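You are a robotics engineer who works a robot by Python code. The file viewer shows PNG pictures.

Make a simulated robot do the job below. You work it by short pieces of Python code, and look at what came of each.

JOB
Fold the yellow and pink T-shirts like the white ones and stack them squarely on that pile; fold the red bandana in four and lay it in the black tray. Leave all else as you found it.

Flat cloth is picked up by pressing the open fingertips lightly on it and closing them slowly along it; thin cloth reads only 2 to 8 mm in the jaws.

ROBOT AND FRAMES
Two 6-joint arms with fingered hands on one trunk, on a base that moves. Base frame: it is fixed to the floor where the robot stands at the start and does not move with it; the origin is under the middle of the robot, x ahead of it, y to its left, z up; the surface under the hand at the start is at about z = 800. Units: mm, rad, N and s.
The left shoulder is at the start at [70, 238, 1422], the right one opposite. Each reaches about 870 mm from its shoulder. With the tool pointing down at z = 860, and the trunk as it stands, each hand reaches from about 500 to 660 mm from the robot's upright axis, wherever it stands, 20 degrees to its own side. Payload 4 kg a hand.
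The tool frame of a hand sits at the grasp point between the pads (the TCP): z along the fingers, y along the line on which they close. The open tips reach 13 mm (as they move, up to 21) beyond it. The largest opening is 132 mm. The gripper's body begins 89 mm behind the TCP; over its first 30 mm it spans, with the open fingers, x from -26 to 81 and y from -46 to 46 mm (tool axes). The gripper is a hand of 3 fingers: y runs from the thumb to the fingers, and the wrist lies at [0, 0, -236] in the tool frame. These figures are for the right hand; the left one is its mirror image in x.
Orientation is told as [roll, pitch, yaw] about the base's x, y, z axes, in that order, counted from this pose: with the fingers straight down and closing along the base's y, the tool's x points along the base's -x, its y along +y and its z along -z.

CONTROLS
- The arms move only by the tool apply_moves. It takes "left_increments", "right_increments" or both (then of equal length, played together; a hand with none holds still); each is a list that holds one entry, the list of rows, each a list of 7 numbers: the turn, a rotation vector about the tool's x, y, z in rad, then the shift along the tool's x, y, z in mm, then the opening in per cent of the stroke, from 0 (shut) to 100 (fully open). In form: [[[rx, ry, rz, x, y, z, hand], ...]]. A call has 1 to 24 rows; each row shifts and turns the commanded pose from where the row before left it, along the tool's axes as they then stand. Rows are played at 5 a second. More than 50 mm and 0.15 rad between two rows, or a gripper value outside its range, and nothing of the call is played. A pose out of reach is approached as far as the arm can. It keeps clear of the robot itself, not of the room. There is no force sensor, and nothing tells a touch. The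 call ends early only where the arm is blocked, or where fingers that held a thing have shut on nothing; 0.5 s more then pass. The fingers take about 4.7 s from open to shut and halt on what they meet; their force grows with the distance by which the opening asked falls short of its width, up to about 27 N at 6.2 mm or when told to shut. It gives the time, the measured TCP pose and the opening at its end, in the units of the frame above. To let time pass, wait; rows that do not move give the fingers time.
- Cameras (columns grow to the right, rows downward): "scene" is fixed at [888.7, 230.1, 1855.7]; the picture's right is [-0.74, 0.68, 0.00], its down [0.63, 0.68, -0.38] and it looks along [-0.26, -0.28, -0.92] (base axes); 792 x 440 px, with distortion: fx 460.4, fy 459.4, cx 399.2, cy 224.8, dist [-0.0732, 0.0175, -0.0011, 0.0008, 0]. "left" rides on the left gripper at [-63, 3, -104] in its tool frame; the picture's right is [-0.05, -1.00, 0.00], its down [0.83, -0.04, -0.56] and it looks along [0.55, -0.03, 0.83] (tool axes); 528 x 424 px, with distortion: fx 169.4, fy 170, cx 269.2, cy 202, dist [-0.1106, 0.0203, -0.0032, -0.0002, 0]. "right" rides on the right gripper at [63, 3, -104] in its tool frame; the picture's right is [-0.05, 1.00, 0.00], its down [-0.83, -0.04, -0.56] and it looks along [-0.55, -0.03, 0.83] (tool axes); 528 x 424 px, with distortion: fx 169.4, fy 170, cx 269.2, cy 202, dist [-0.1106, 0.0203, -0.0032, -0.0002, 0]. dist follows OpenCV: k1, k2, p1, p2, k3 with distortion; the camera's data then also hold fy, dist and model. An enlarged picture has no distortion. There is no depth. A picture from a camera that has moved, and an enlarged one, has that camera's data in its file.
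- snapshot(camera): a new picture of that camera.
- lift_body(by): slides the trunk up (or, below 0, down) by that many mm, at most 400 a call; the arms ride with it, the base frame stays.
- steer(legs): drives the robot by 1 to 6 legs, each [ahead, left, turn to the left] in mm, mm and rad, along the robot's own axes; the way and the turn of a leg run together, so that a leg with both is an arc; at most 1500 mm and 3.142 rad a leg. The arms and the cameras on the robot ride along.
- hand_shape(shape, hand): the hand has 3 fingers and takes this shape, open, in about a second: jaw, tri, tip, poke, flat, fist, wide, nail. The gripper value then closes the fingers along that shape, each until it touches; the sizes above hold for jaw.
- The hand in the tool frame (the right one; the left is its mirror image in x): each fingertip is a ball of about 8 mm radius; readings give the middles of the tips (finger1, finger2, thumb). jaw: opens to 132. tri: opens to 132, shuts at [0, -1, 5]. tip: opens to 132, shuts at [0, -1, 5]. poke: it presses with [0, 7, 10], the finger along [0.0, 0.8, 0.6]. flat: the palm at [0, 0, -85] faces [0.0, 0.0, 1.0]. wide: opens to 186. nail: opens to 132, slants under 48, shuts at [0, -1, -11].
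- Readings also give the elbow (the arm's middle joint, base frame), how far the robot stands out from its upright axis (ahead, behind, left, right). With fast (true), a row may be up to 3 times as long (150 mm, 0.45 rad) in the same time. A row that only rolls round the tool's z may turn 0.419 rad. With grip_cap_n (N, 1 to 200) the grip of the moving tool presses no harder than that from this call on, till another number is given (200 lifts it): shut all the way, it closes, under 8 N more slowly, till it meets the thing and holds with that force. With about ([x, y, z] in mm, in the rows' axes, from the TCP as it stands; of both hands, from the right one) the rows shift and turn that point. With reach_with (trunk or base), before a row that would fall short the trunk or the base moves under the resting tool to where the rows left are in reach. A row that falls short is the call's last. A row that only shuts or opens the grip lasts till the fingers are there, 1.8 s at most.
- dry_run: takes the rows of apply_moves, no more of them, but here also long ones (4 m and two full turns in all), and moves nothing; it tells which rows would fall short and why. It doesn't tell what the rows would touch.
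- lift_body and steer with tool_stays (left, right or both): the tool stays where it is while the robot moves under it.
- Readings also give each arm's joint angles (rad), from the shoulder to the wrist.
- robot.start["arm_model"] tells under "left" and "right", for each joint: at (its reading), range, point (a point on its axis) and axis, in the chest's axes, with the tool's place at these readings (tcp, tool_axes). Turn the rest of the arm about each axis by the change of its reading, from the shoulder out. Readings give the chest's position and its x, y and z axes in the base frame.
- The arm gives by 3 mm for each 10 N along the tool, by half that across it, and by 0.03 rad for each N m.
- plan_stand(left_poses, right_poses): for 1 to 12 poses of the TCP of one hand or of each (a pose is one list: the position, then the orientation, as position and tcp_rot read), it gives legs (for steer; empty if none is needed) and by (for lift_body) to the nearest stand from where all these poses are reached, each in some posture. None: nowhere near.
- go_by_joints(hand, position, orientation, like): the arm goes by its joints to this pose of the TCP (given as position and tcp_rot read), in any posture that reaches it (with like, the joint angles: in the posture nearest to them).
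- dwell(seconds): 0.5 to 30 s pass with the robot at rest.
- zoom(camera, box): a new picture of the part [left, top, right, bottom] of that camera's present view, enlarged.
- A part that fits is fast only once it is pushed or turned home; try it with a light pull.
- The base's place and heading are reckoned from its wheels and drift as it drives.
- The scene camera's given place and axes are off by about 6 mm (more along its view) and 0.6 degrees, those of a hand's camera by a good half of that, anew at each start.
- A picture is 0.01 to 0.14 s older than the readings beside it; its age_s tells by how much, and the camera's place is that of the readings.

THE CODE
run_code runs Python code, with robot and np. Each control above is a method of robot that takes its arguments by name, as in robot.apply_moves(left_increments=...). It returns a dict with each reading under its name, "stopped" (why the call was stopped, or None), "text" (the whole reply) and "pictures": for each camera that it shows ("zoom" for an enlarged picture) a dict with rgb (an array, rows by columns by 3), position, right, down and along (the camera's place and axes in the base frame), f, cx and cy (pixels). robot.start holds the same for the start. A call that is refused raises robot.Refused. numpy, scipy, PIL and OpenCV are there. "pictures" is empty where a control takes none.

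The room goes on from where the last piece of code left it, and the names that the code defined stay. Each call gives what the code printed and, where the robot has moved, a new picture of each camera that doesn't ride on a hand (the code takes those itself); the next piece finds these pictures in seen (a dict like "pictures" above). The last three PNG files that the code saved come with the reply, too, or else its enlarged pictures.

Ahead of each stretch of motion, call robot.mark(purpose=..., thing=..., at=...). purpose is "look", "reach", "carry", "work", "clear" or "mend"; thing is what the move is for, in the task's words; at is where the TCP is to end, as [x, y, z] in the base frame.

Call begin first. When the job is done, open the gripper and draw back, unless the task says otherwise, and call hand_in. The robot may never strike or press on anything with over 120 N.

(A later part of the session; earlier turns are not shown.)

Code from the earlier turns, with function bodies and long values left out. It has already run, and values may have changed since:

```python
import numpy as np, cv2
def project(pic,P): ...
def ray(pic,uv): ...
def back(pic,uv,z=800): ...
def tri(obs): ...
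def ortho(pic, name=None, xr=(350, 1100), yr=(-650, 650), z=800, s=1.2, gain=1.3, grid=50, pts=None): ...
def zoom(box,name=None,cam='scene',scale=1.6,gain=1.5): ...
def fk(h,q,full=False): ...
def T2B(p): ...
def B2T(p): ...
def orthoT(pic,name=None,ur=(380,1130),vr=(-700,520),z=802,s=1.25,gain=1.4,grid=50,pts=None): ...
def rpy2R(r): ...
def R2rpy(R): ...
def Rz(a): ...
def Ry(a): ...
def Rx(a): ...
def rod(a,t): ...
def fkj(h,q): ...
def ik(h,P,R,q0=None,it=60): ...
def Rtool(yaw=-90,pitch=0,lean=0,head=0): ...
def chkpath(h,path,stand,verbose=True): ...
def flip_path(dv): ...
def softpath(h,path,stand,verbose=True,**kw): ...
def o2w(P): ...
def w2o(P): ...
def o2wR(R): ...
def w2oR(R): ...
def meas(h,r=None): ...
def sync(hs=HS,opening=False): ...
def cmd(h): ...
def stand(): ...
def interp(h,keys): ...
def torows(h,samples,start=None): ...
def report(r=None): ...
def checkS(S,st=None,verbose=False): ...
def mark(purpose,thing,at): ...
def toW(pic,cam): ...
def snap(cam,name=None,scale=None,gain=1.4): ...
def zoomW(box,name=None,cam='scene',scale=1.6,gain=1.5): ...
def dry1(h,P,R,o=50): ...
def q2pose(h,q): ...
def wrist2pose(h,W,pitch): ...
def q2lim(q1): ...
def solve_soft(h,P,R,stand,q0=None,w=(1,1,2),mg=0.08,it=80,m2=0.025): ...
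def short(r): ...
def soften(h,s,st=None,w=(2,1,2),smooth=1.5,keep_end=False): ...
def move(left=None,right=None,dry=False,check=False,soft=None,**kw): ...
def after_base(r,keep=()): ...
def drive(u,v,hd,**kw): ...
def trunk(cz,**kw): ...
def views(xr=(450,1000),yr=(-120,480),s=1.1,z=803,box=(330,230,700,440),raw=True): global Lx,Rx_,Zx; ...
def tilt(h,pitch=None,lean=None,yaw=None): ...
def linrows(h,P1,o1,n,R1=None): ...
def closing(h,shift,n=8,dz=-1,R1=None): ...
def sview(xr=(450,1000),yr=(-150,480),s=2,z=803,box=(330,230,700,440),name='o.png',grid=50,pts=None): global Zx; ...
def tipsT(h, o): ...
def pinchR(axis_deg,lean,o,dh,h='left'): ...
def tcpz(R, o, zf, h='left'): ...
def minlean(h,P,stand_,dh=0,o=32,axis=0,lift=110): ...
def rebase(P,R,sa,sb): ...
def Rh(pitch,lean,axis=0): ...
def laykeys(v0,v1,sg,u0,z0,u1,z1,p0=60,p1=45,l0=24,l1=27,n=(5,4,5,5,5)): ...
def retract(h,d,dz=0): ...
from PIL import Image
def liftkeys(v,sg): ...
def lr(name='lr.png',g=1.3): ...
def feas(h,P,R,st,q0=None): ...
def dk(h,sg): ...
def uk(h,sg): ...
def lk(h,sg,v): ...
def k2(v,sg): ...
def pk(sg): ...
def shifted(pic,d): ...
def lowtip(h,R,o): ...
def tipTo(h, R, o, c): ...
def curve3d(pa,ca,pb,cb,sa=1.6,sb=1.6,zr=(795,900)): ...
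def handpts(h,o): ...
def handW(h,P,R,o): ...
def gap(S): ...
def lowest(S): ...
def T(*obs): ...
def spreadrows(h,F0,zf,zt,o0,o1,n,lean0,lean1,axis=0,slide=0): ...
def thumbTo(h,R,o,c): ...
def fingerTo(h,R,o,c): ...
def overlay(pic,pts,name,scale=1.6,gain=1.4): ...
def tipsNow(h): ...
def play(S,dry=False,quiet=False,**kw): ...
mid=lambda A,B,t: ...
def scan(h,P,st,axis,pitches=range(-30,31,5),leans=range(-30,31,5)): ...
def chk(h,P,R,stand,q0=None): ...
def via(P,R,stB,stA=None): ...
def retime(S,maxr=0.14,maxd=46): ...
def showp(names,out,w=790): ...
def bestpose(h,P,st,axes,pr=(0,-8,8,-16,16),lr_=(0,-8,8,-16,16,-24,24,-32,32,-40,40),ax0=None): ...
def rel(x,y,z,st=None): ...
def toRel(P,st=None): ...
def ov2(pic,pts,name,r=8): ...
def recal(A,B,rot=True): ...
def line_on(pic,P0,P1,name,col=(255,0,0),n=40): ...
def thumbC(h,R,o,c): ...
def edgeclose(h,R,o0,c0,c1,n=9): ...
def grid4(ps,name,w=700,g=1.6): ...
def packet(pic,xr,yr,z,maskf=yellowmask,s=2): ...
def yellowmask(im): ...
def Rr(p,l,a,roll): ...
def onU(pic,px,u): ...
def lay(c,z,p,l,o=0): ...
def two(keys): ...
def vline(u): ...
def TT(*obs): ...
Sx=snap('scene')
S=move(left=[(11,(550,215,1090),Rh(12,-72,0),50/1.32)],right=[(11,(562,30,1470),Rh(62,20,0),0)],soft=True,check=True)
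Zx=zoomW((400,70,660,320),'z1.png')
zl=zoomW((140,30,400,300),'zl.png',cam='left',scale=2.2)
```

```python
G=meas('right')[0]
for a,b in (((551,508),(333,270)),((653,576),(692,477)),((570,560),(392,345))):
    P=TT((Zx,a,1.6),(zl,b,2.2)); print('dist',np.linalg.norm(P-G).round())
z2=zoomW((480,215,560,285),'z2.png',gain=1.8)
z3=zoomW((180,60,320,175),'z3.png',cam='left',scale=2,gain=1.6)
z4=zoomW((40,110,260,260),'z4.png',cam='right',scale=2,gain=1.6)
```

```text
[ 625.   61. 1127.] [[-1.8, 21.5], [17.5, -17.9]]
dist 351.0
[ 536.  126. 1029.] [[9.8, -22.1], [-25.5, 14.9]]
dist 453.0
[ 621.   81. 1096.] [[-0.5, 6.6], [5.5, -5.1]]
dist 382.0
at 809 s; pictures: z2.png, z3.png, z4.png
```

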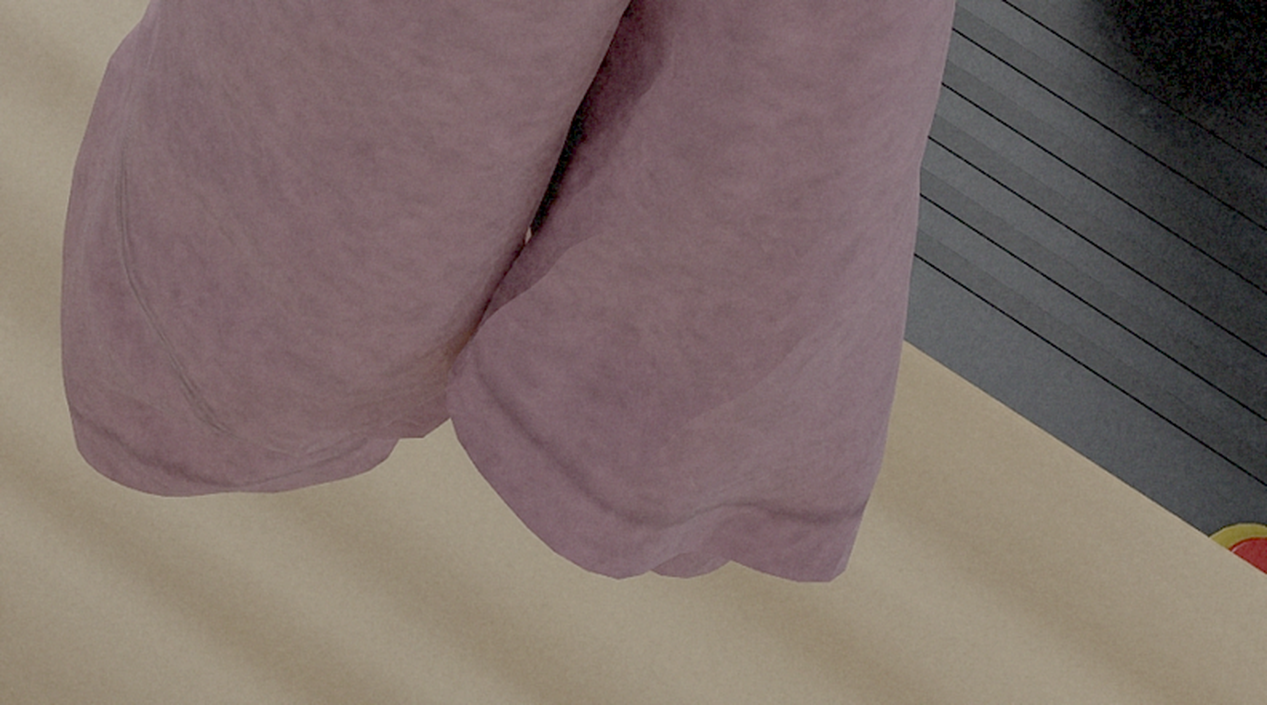

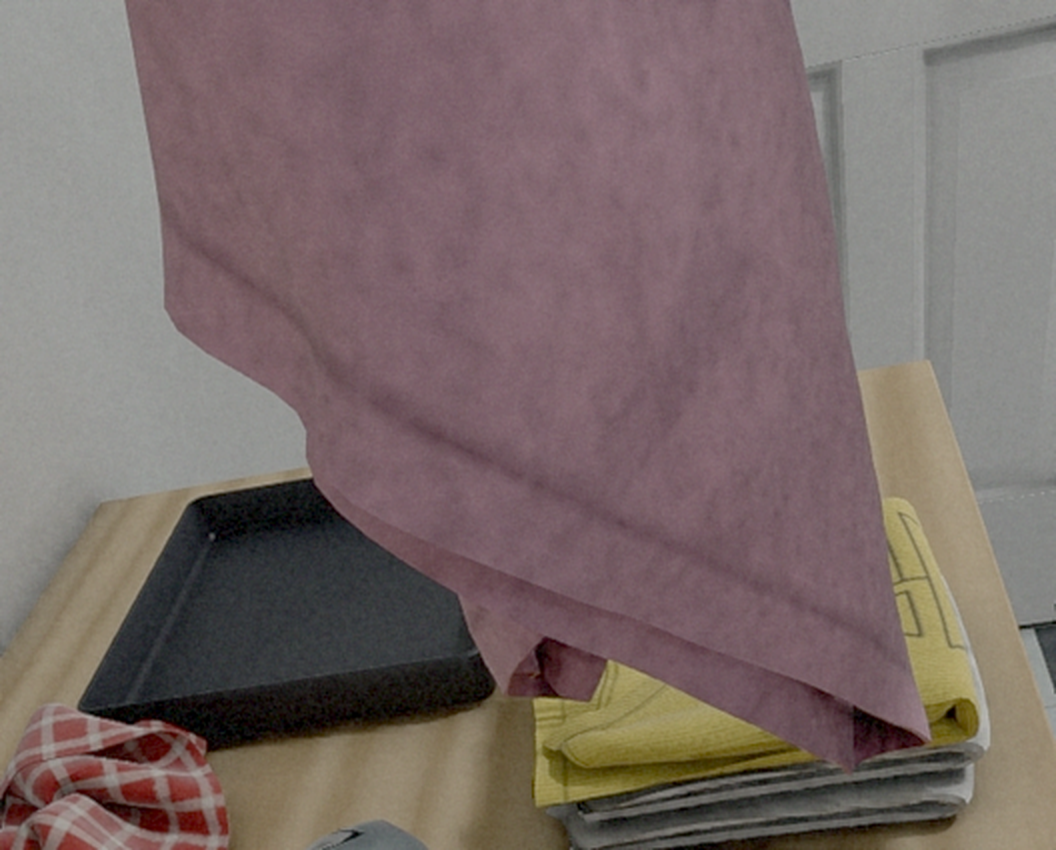

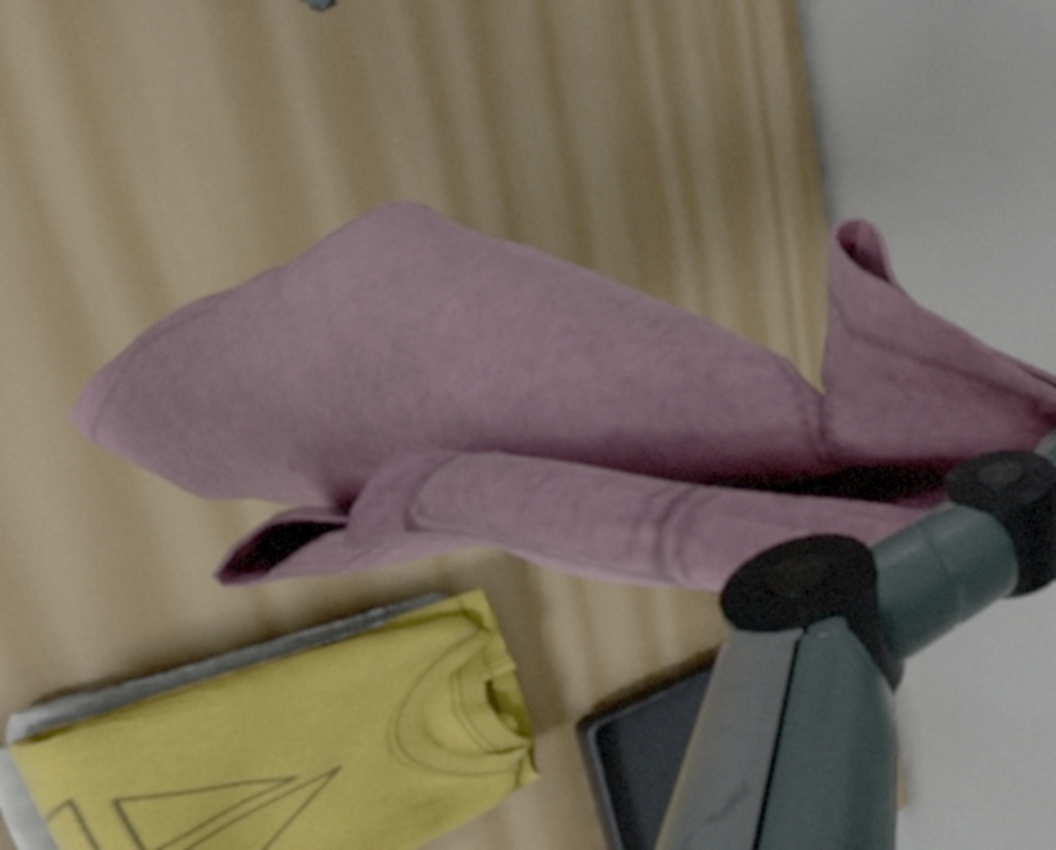

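```python
Zx=zoomW((470,80,660,340),None); overlay(Zx,list(tipsNow('left'))+list(tipsNow('right')),'z1.png',scale=2.2)
z2=zoomW((480,215,560,285),'z2.png',gain=1.8)
z3=zoomW((180,60,320,175),'z3.png',cam='left',scale=2,gain=1.6)
z4=zoomW((40,110,260,260),None,cam='right')
print(np.round(tipsNow('left')),np.round(tipsNow('right')))
im=Image.open('z1.png'); im.load(); im.save('z1.png')
```

```text
[[ 579.  204. 1107.]
 [ 584.  213. 1084.]
 [ 517.  211. 1082.]] [[ 565.   41. 1477.]
 [ 572.   18. 1473.]
 [ 560.   28. 1467.]]
at 809 s; pictures: z2.png, z3.png, z1.png
```

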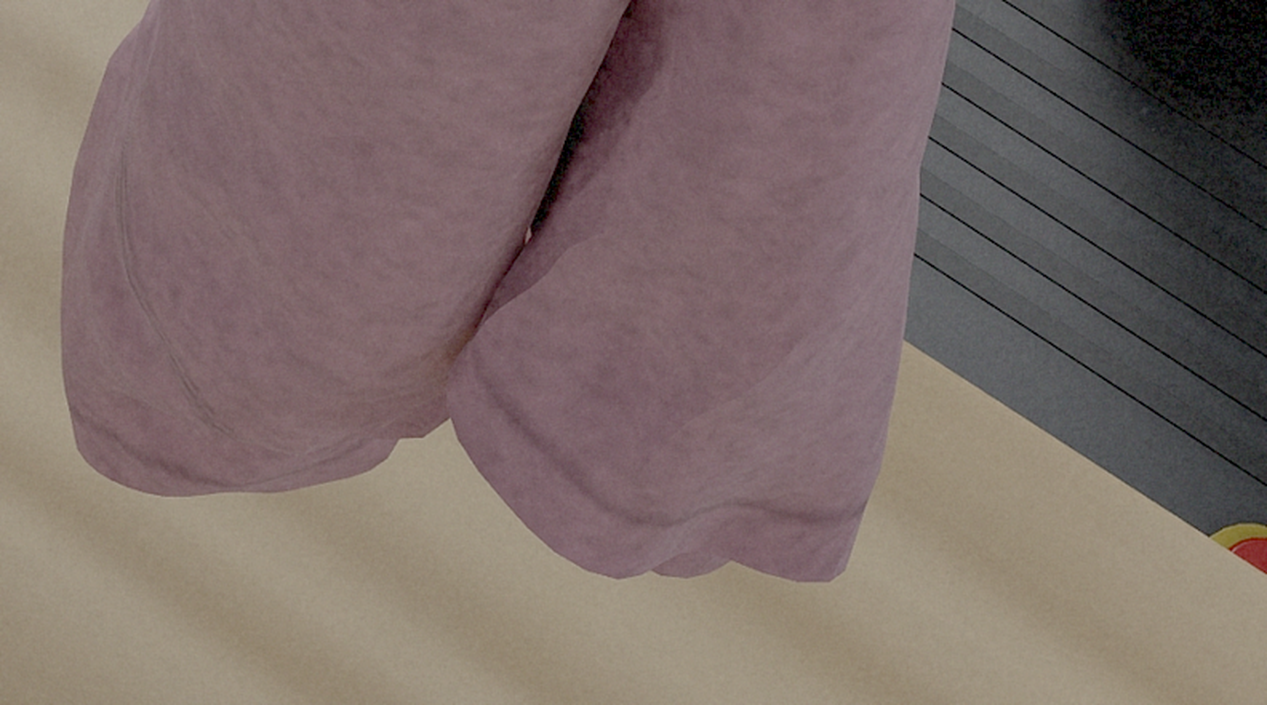

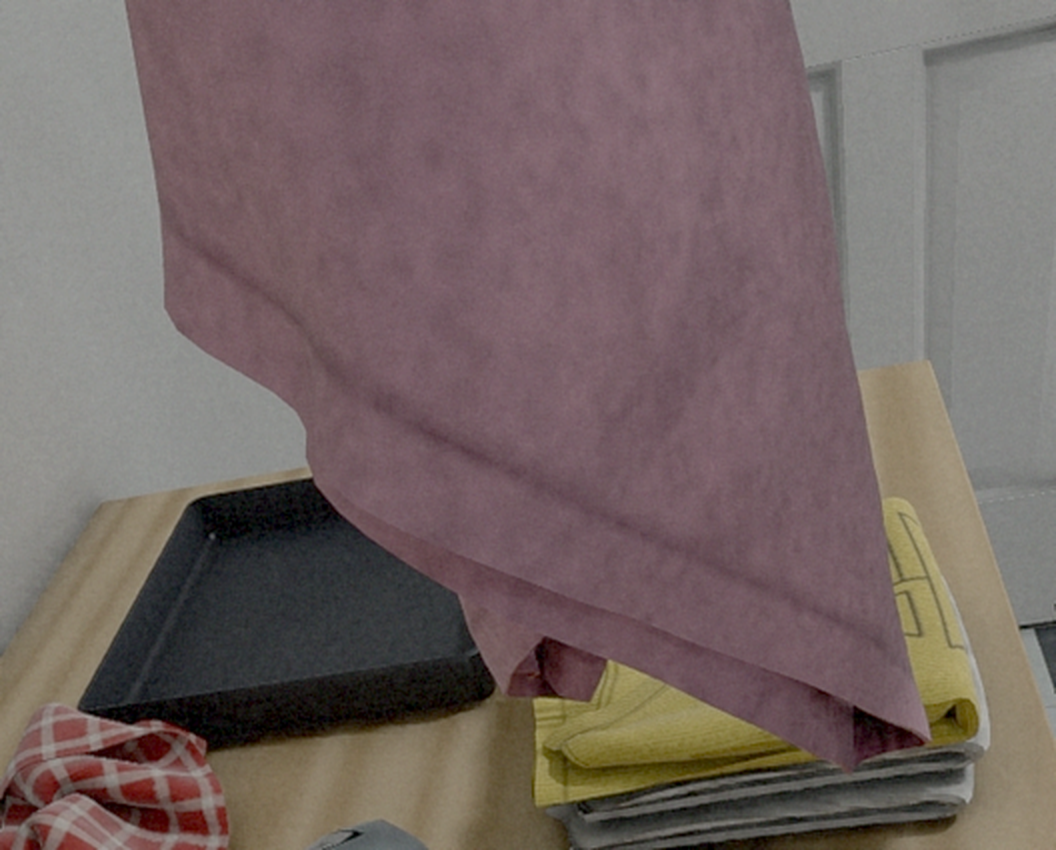

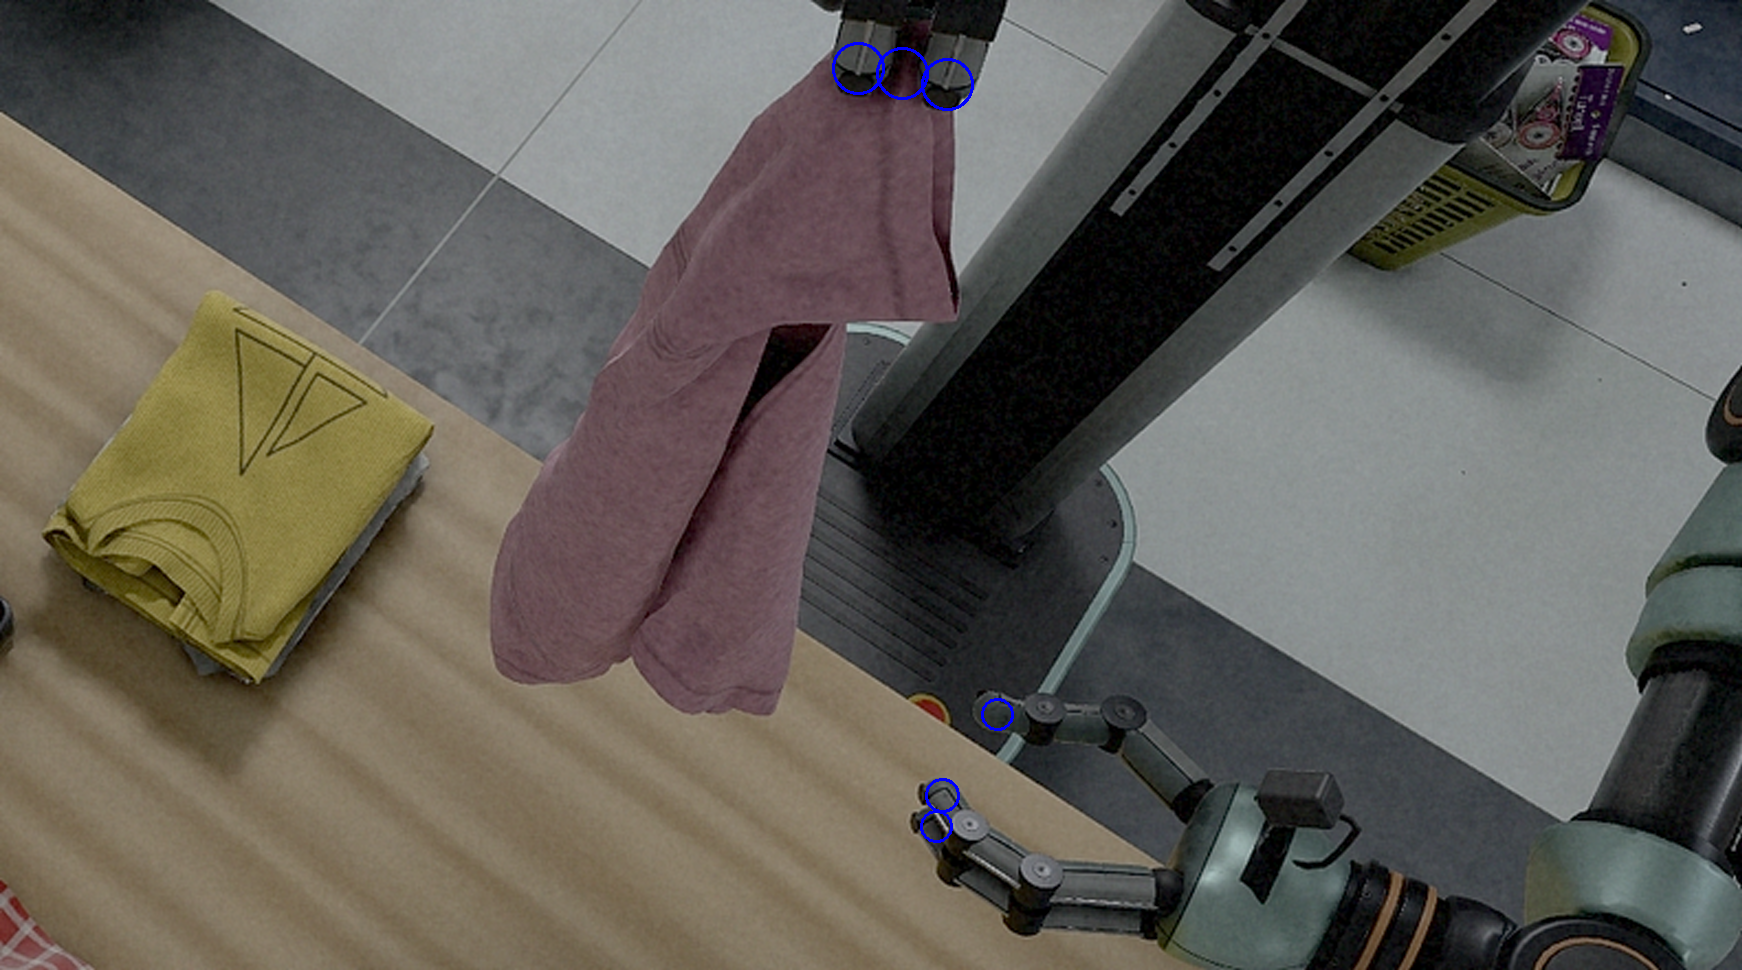

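```python
def epi(src,pts,s,dst,name,scale=1.6,gain=1.6,tr=(120,480)):
    im=np.clip(255*(dst['rgb']/255.)**(1/gain),0,255).astype(np.uint8); im=cv2.resize(im,None,fx=scale,fy=scale,interpolation=cv2.INTER_CUBIC)
    cols=[(255,0,0),(0,255,0),(0,80,255),(255,255,0),(0,255,255),(255,255,255),(0,0,0)]
    for k,p in enumerate(pts):
        d=ray(src,np.array([p],float)/s)[0]; d=d/np.linalg.norm(d); ts=np.arange(tr[0],tr[1],20.)
        P=np.array(src['position'])+ts[:,None]*d; uv=project(dst,P)*scale
        cv2.polylines(im,[uv.astype(np.int32)],False,cols[k%7],1,cv2.LINE_AA)
        for t,q in zip(ts,uv):
            if abs(q).max()<5000: cv2.circle(im,(int(q[0]),int(q[1])),2,cols[k%7],-1); cv2.putText(im,str(int(t)),(int(q[0])+3,int(q[1])-3),0,.4,cols[k%7],1,cv2.LINE_AA)
    Image.fromarray(im).save(name)
def along(src,p,s,t):
    d=ray(src,np.array([p],float)/s)[0]; return np.array(src['position'])+t*d/np.linalg.norm(d)
pts=[(165,308),(307,450),(930,740),(850,770),(510,695)]
epi(z3,pts,2,z2,'z2.png'); epi(z3,pts,2,z4,'z4.png',scale=2)
```

```text
at 809 s; pictures: z2.png, z4.png
```

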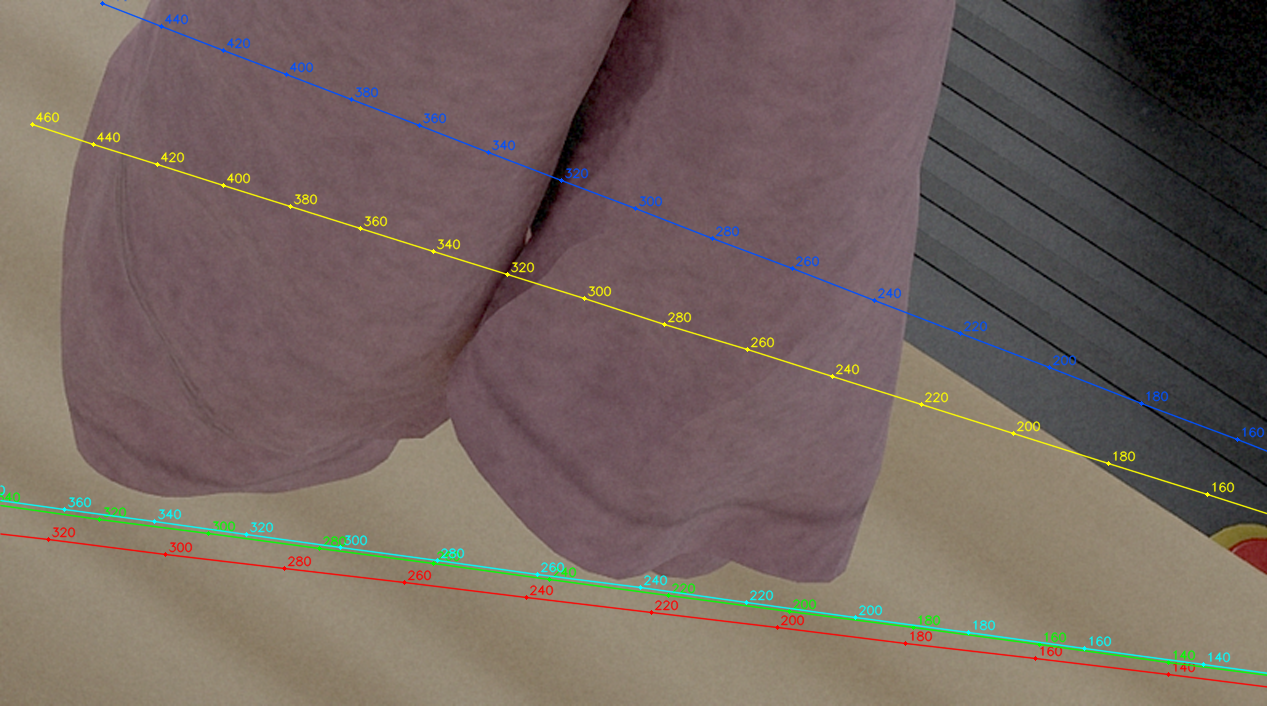

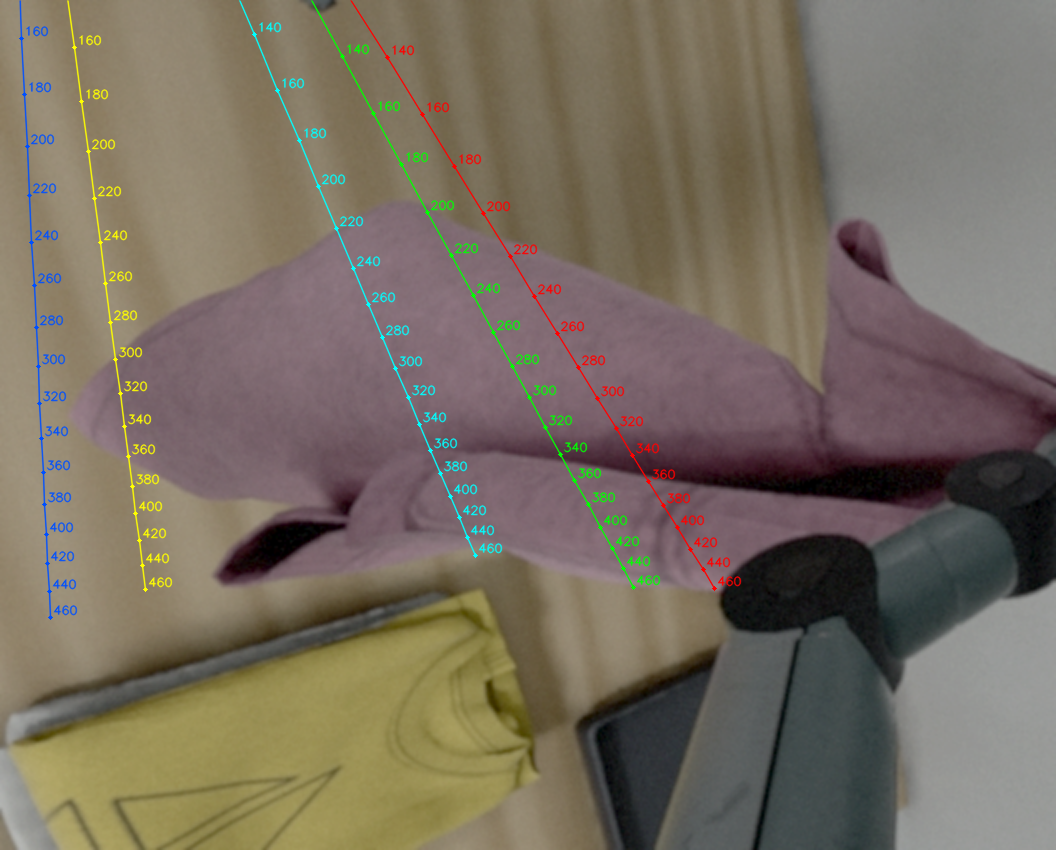

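```python
for nm,p,t in (('red',(165,308),226),('green',(307,450),198),('blue',(930,740),325),('yel',(850,770),315)):
    P=along(z3,p,2,t); print(nm,np.round(P),round(np.linalg.norm(P-G)))
def enh(pc,name,scale=1.6,sig=1.2,big=40,k=5):
    g=pc['rgb'].astype(np.float32).mean(2); g=cv2.GaussianBlur(g,(0,0),sig); m=cv2.GaussianBlur(g,(0,0),big)
    o=np.clip(128+k*128*(g-m)/(m+8),0,255).astype(np.uint8); Image.fromarray(cv2.resize(o,None,fx=scale,fy=scale,interpolation=cv2.INTER_CUBIC)).save(name)
za=zoomW((490,160,580,280),None); enh(za,'z2.png',k=3)
zb=zoomW((175,0,305,150),None,cam='left'); enh(zb,'z3.png',scale=2.2,k=4)
Zx=zoomW((470,80,660,340),None)
A=TT((Zx,(835,335),2.2),(z4,(822,400),2))
```

```text
red [ 627.   94. 1125.] 357
green [ 604.  120. 1111.] 373
blue [498.  40. 979.] 496
yel [521.  50. 980.] 493
[ 584.   45. 1377.] [[-8.7, -6.1], [-2.1, -14.4]]
at 809 s; pictures: z2.png, z3.png
```

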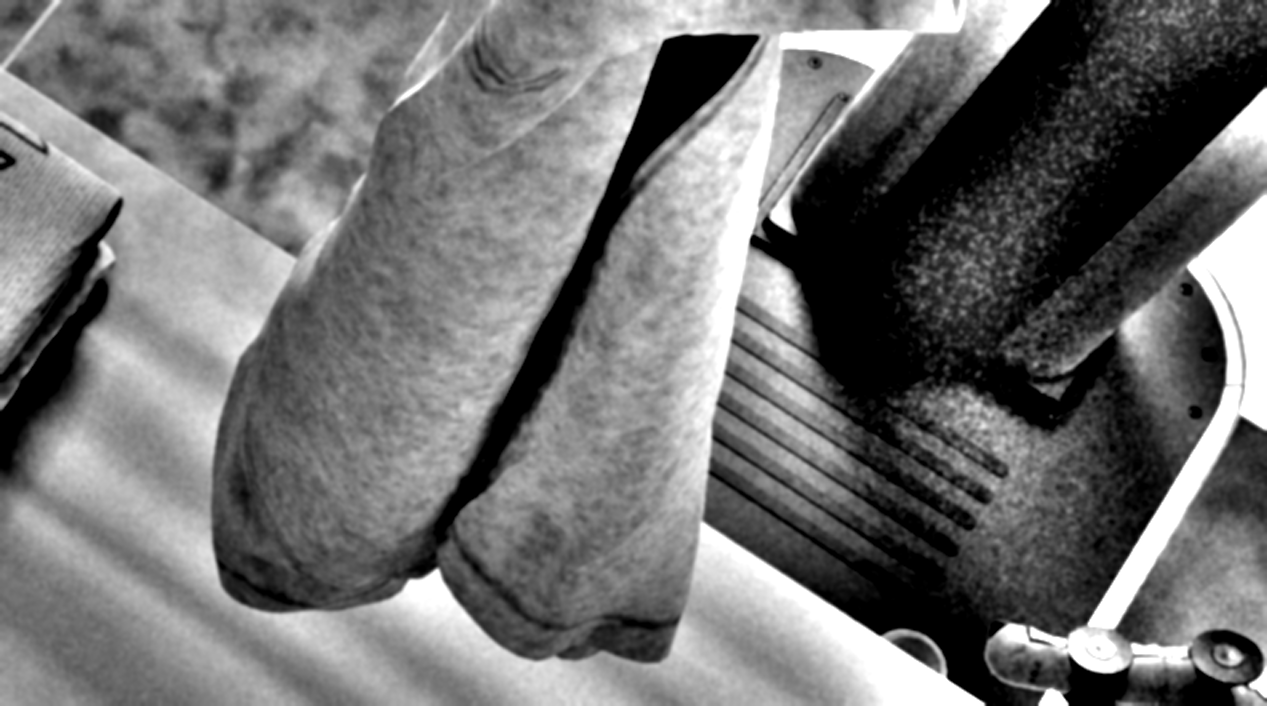

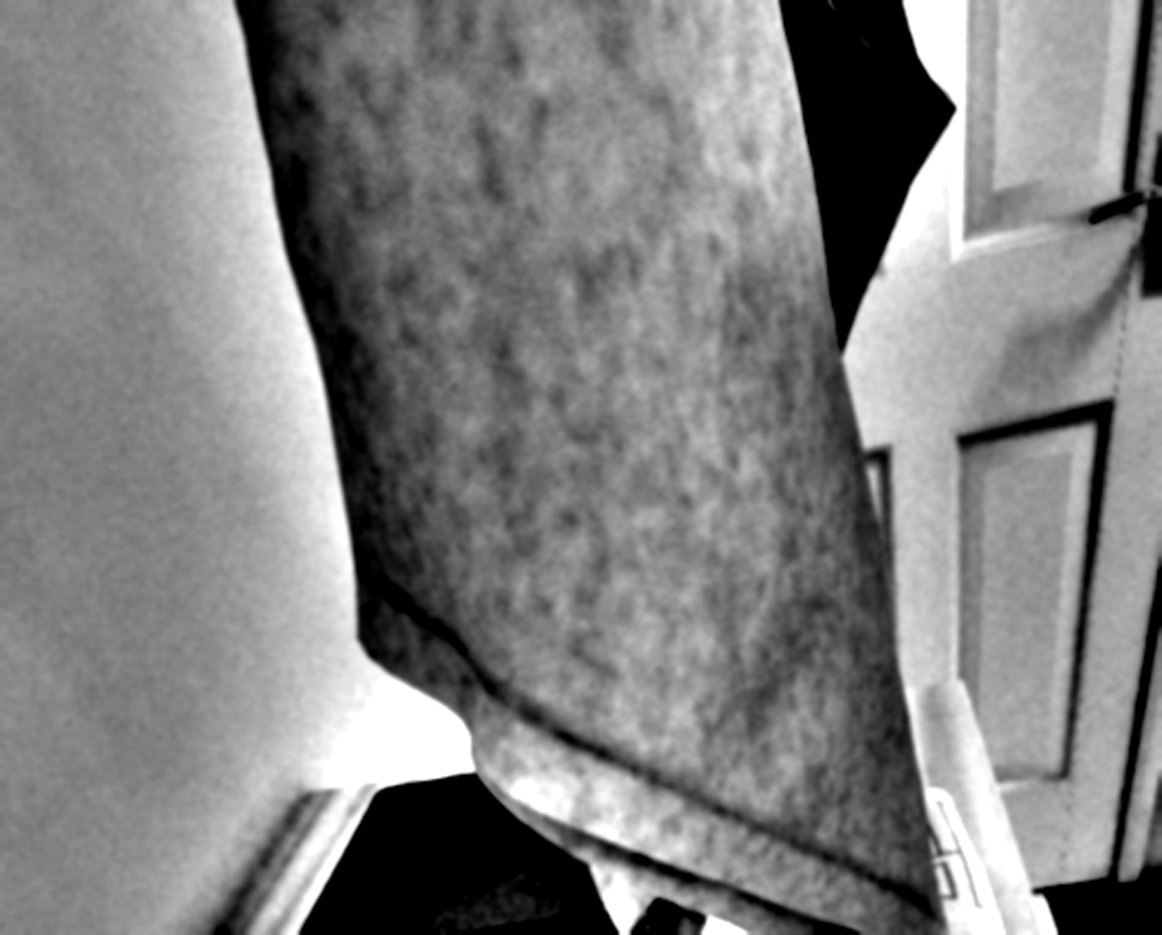

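```python
R0=cmd('right')[1]
for a in (60,80,100):
    print(a,[(u,v,bool(feas('right',(u,v,1470),Rz(np.radians(a))@R0,stand())),bool(feas('right',(u,v,1470),Rz(np.radians(a))@Rh(62,5,0),stand())),bool(feas('right',(u,v,1470),Rz(np.radians(a))@Rh(75,0,0),stand()))) for u,v in ((560,30),(560,100),(500,100),(620,80))])
```

```text
60 [(560, 30, True, True, True), (560, 100, True, True, True), (500, 100, True, True, True), (620, 80, True, True, True)]
80 [(560, 30, False, True, True), (560, 100, False, True, True), (500, 100, False, True, True), (620, 80, False, True, True)]
100 [(560, 30, False, False, False), (560, 100, False, False, True), (500, 100, False, False, True), (620, 80, False, False, False)]
at 809 s; pictures: none, as the robot has not moved
```

```python
Rr1=Rz(np.radians(98))@Rh(75,0,0); Rl1=Rz(np.radians(-25))@Rh(0,-85,0)
print(feas('left',(570,270,1085),Rl1,stand()))
S=move(left=[(18,(570,275,1085),Rl1,50/1.32)],right=[(18,(520,85,1470),Rr1,0)],soft=True,check=True)
print(gap(S)); mark('reach','pink T-shirt',(520,160,1120)); play(S)
import time; time.sleep(2)
Lx=snap('left');Rx_=snap('right');lr(); Zx=zoomW((470,100,700,340),'z1.png')
zl=zoomW((140,0,400,240),'zl.png',cam='left',scale=2.2)
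```

```text
False
left rows 18 max step 4.7 0.035 max dq 0.11 margin (np.float64(0.1), 16, [0.94, 0.08, 0.0, 0.3, 1.07, -1.72, -0.53])
right rows 18 max step 5.1 0.108 max dq 0.13 margin (np.float64(0.13), 17, [0.9, 0.26, 0.0, 1.51, 1.76, -1.88, -0.76])
[356, 357, 358, 359, 361, 363, 364, 365, 364, 362, 359, 356, 354, 351, 349, 348, 347, 346]
l [ 569.3  274.3 1085.8] err [-0.7 -0.7  0.8] rot [ 0.    0.   -0.01] open 48.9 tips [[-12.5, 32.6, 6.4], [12.1, 32.7, 5.2], [0.0, -33.7, 3.4]]
r [ 519.8   83.6 1470.5] err [-0.2 -1.4  0.5] rot [ 0. -0. -0.] open 4.6 tips [[12.4, 6.5, 2.9], [-12.2, 7.0, 3.3], [0.2, -4.3, 1.0]]
stand [  -6.7  198.4   -0.6 1481.8] t 813.6 stopped None
at 814 s; pictures: scene, lr.png, z1.png, zl.png
```

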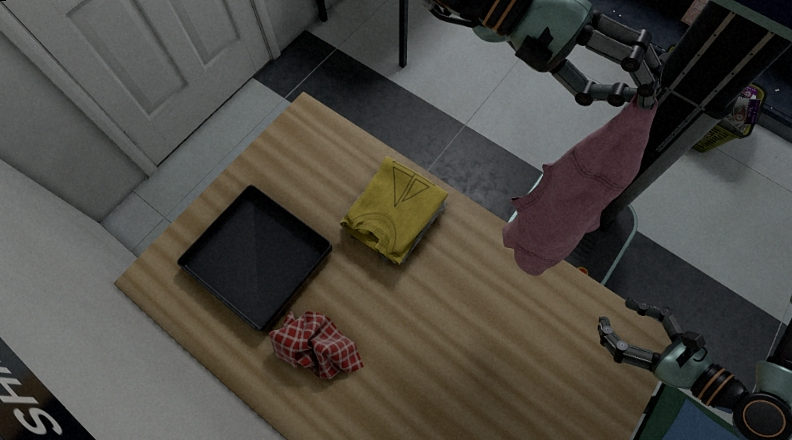

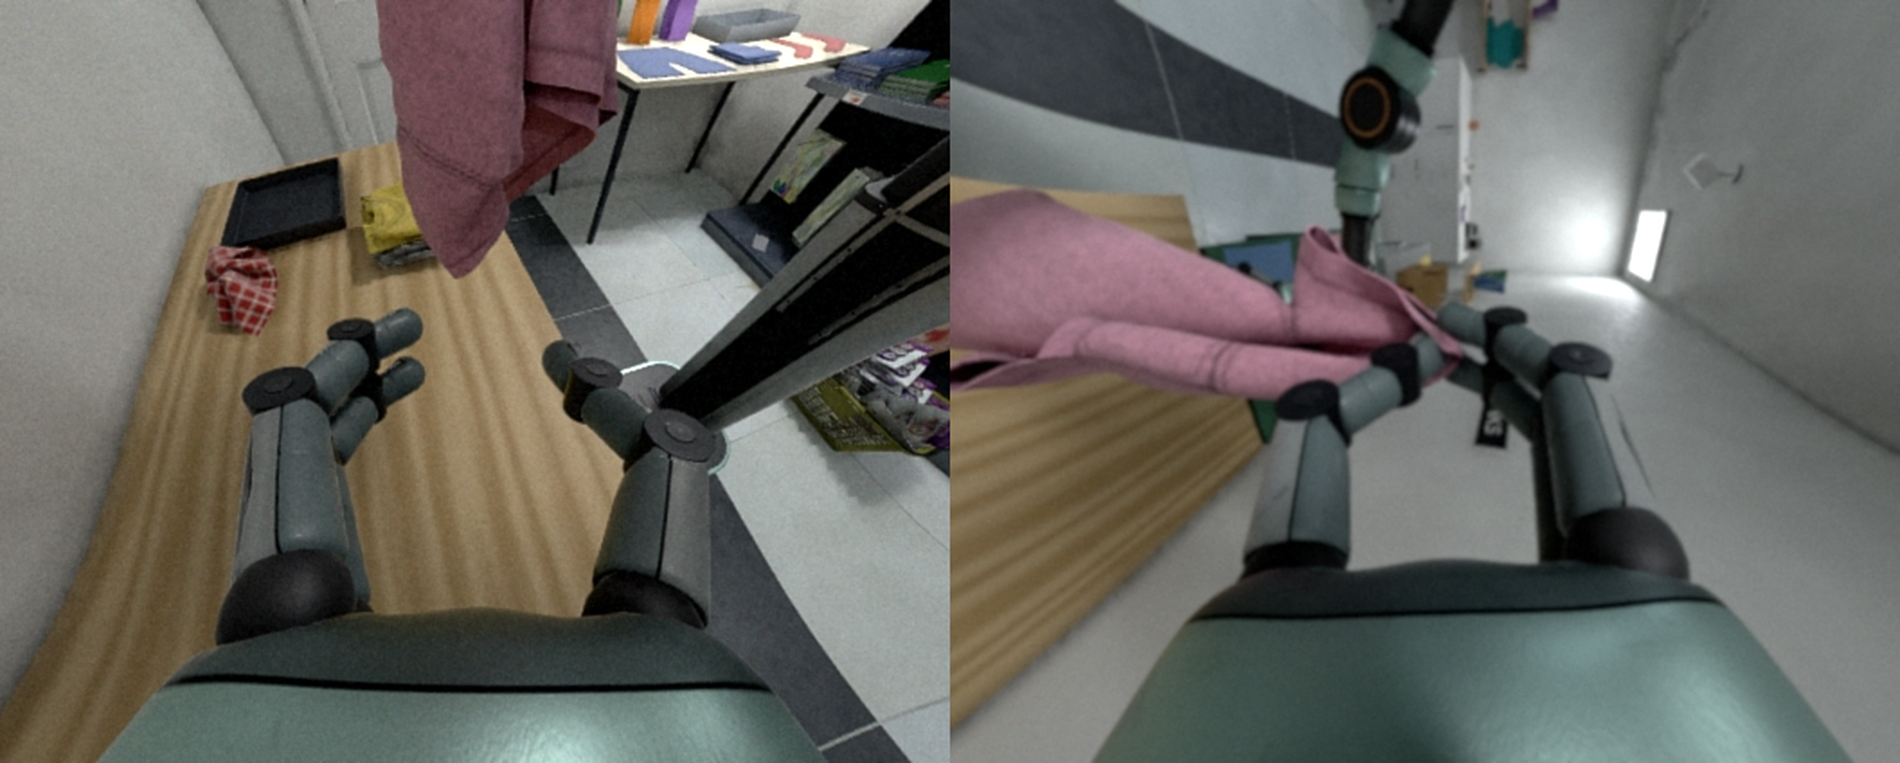

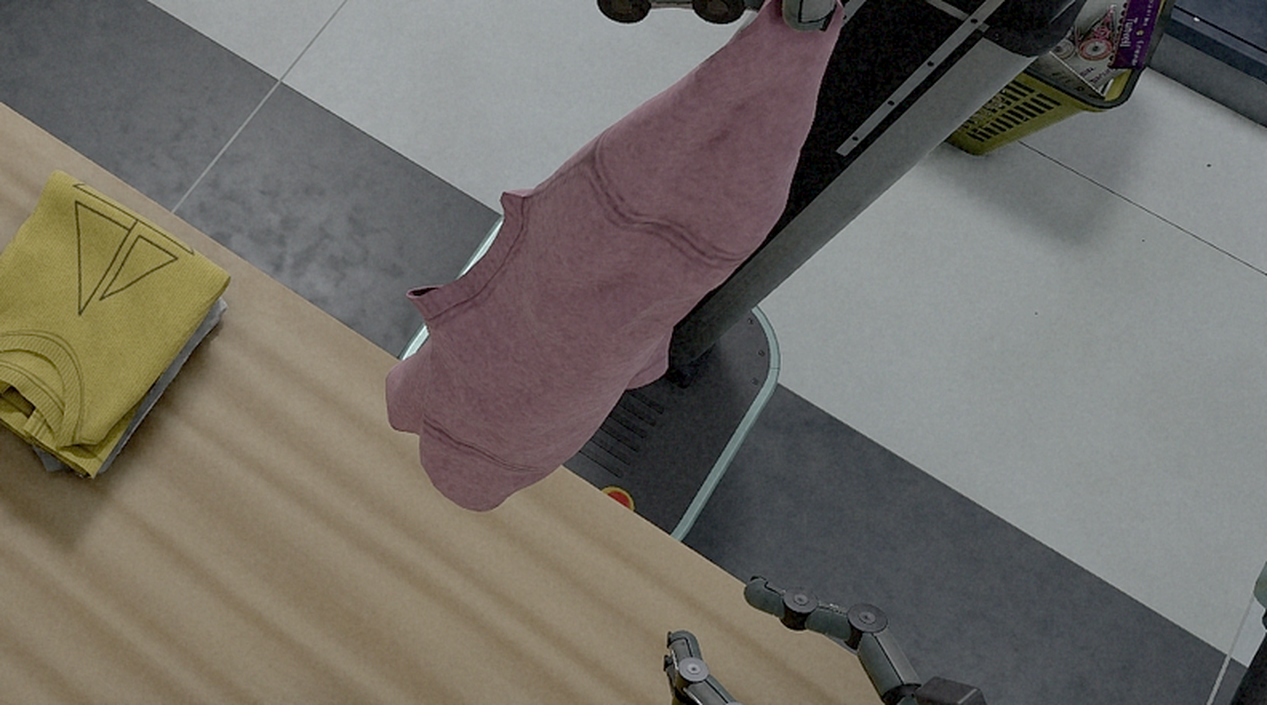

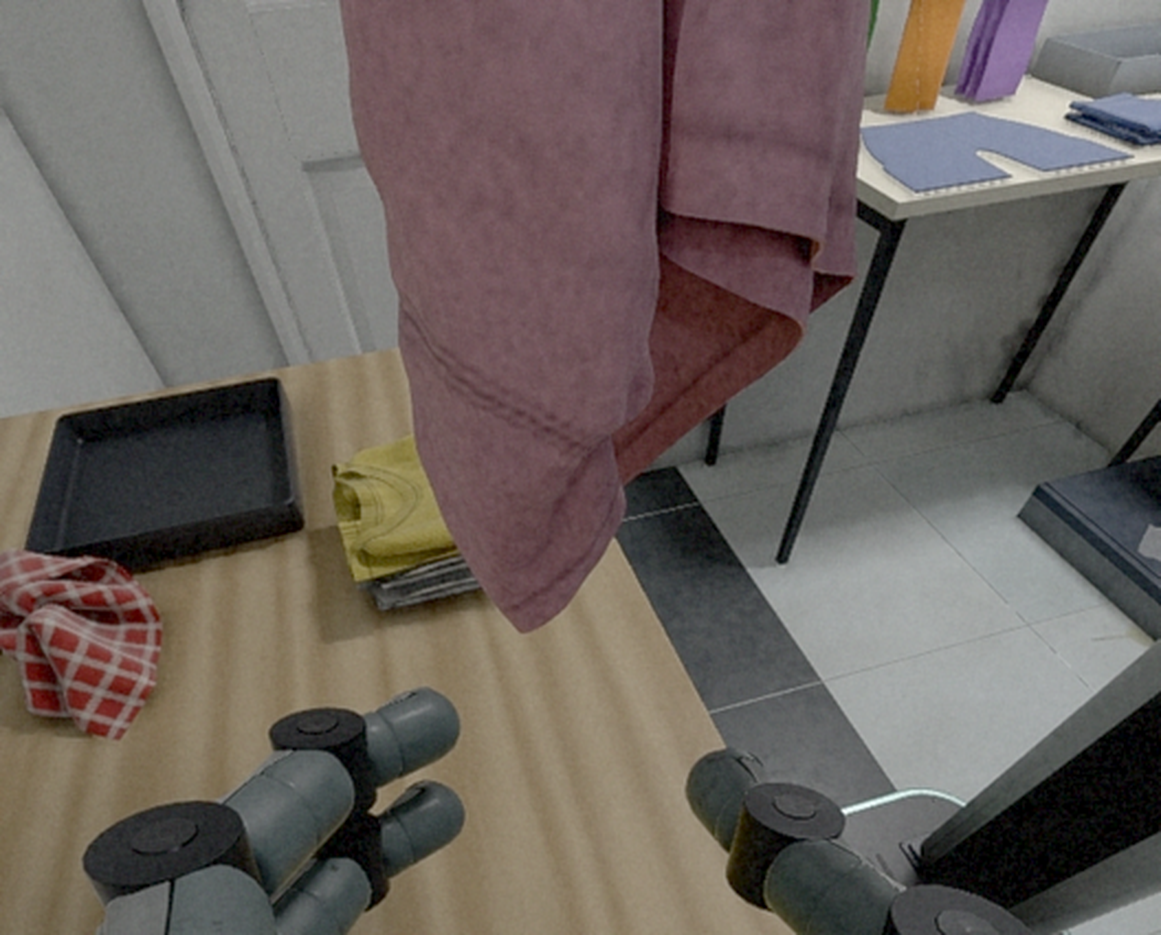

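```python
print(np.round(Lx['position']),np.round(Lx['along'],2))
zl2=zoomW((255,10,355,100),'zl.png',cam='left',scale=1.6)
z2=zoomW((540,170,640,260),None)
pts=[(665,210),(820,250),(853,277),(803,330),(660,255)]
epi(zl,pts,2.2,z2,'z2.png'); z4=zoomW((0,80,240,260),None,cam='right'); epi(zl,pts,2.2,z4,'z4.png',scale=2)
for p in pts: print(p,[np.round(along(zl,p,2.2,t)).tolist() for t in (220,250,280)])
```

```text
[ 586.  336. 1188.] [-0.12 -0.48 -0.87]
(665, 210) [[504.0, 140.0, 1130.0], [492.0, 114.0, 1122.0], [481.0, 87.0, 1114.0]]
(820, 250) [[468.0, 162.0, 1124.0], [451.0, 138.0, 1115.0], [435.0, 115.0, 1106.0]]
(853, 277) [[460.0, 169.0, 1120.0], [443.0, 146.0, 1110.0], [426.0, 124.0, 1101.0]]
(803, 330) [[470.0, 167.0, 1108.0], [454.0, 144.0, 1097.0], [438.0, 121.0, 1087.0]]
(660, 255) [[505.0, 142.0, 1122.0], [494.0, 116.0, 1112.0], [483.0, 90.0, 1103.0]]
at 814 s; pictures: zl.png, z2.png, z4.png
```

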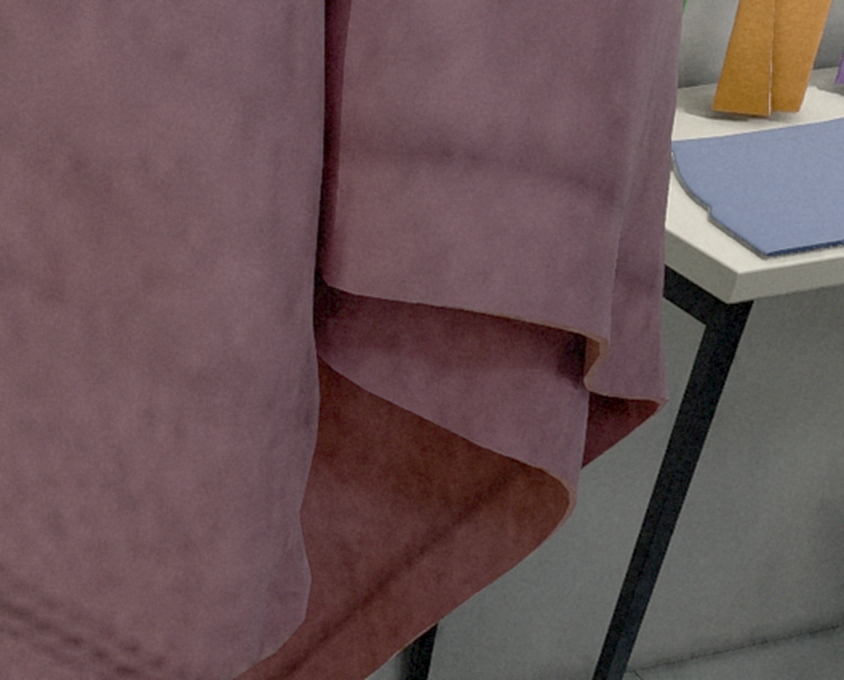

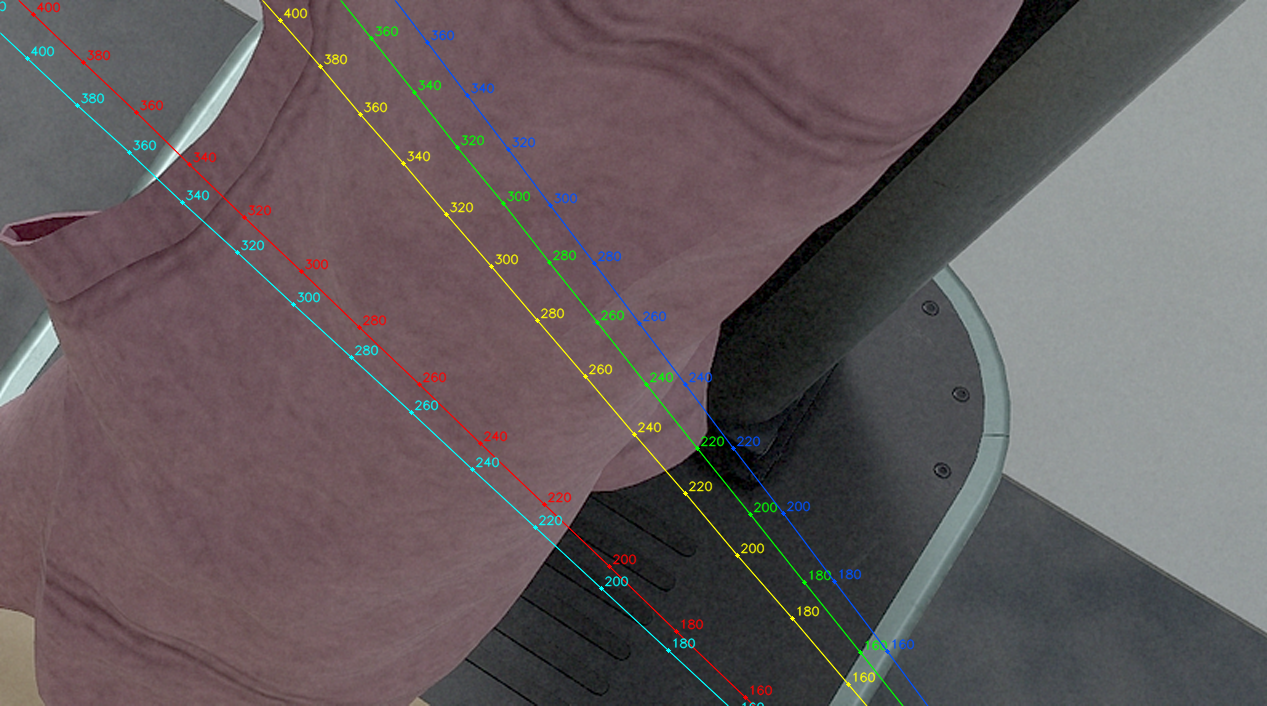

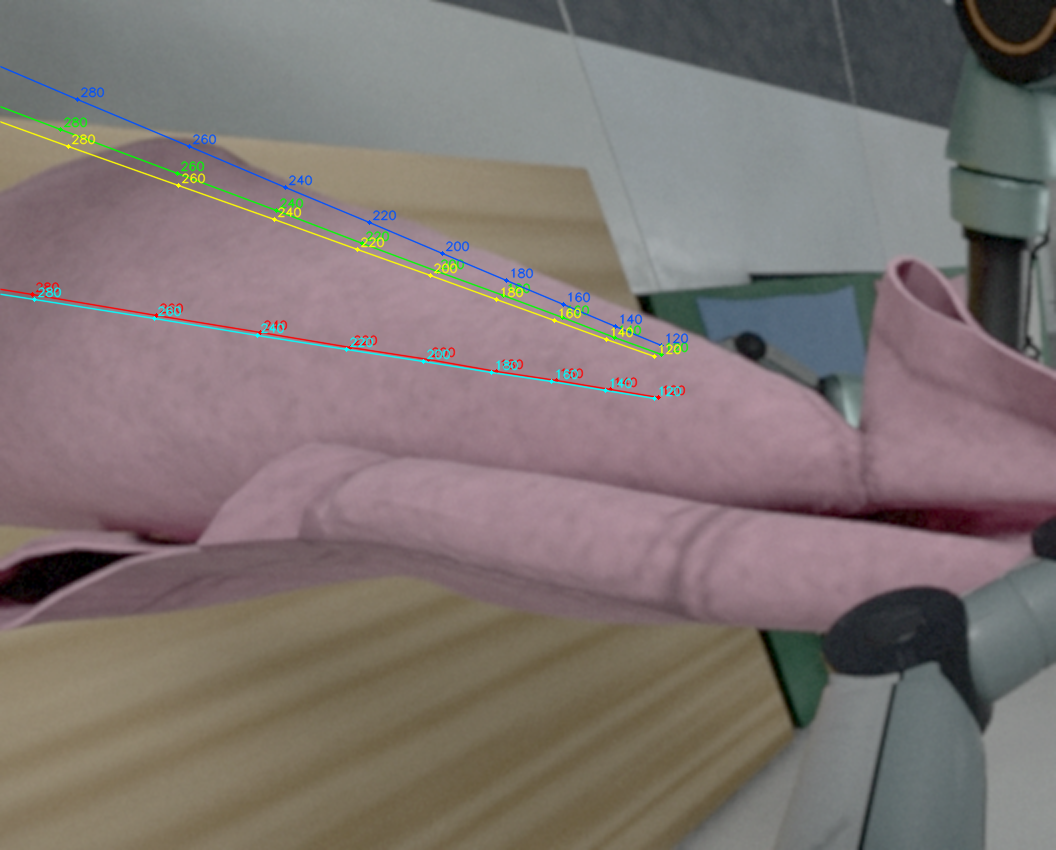

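```python
zl=zoomW((215,70,325,180),None,cam='left')
z2=zoomW((520,225,600,295),None)
im=np.clip(255*(zl['rgb']/255.)**(1/1.6),0,255).astype(np.uint8); Image.fromarray(cv2.resize(im,None,fx=1.6,fy=1.6,interpolation=cv2.INTER_CUBIC)).save('zl.png')
m=(zl['rgb'][...,0].astype(int)-zl['rgb'][...,1]>0.3*zl['rgb'][...,0])&(zl['rgb'][...,2]>0.95*zl['rgb'][...,1])
ys,xs=np.nonzero(cv2.morphologyEx(m.astype(np.uint8),cv2.MORPH_OPEN,np.ones((5,5),np.uint8))); i=ys.argmax(); print(xs[i]*1.6,ys[i]*1.6)
epi(zl,[(xs[i]*1.6,ys[i]*1.6)],1.6,z2,'z2.png',tr=(200,420))
```

```text
324.8 529.6
at 814 s; pictures: zl.png, z2.png
```

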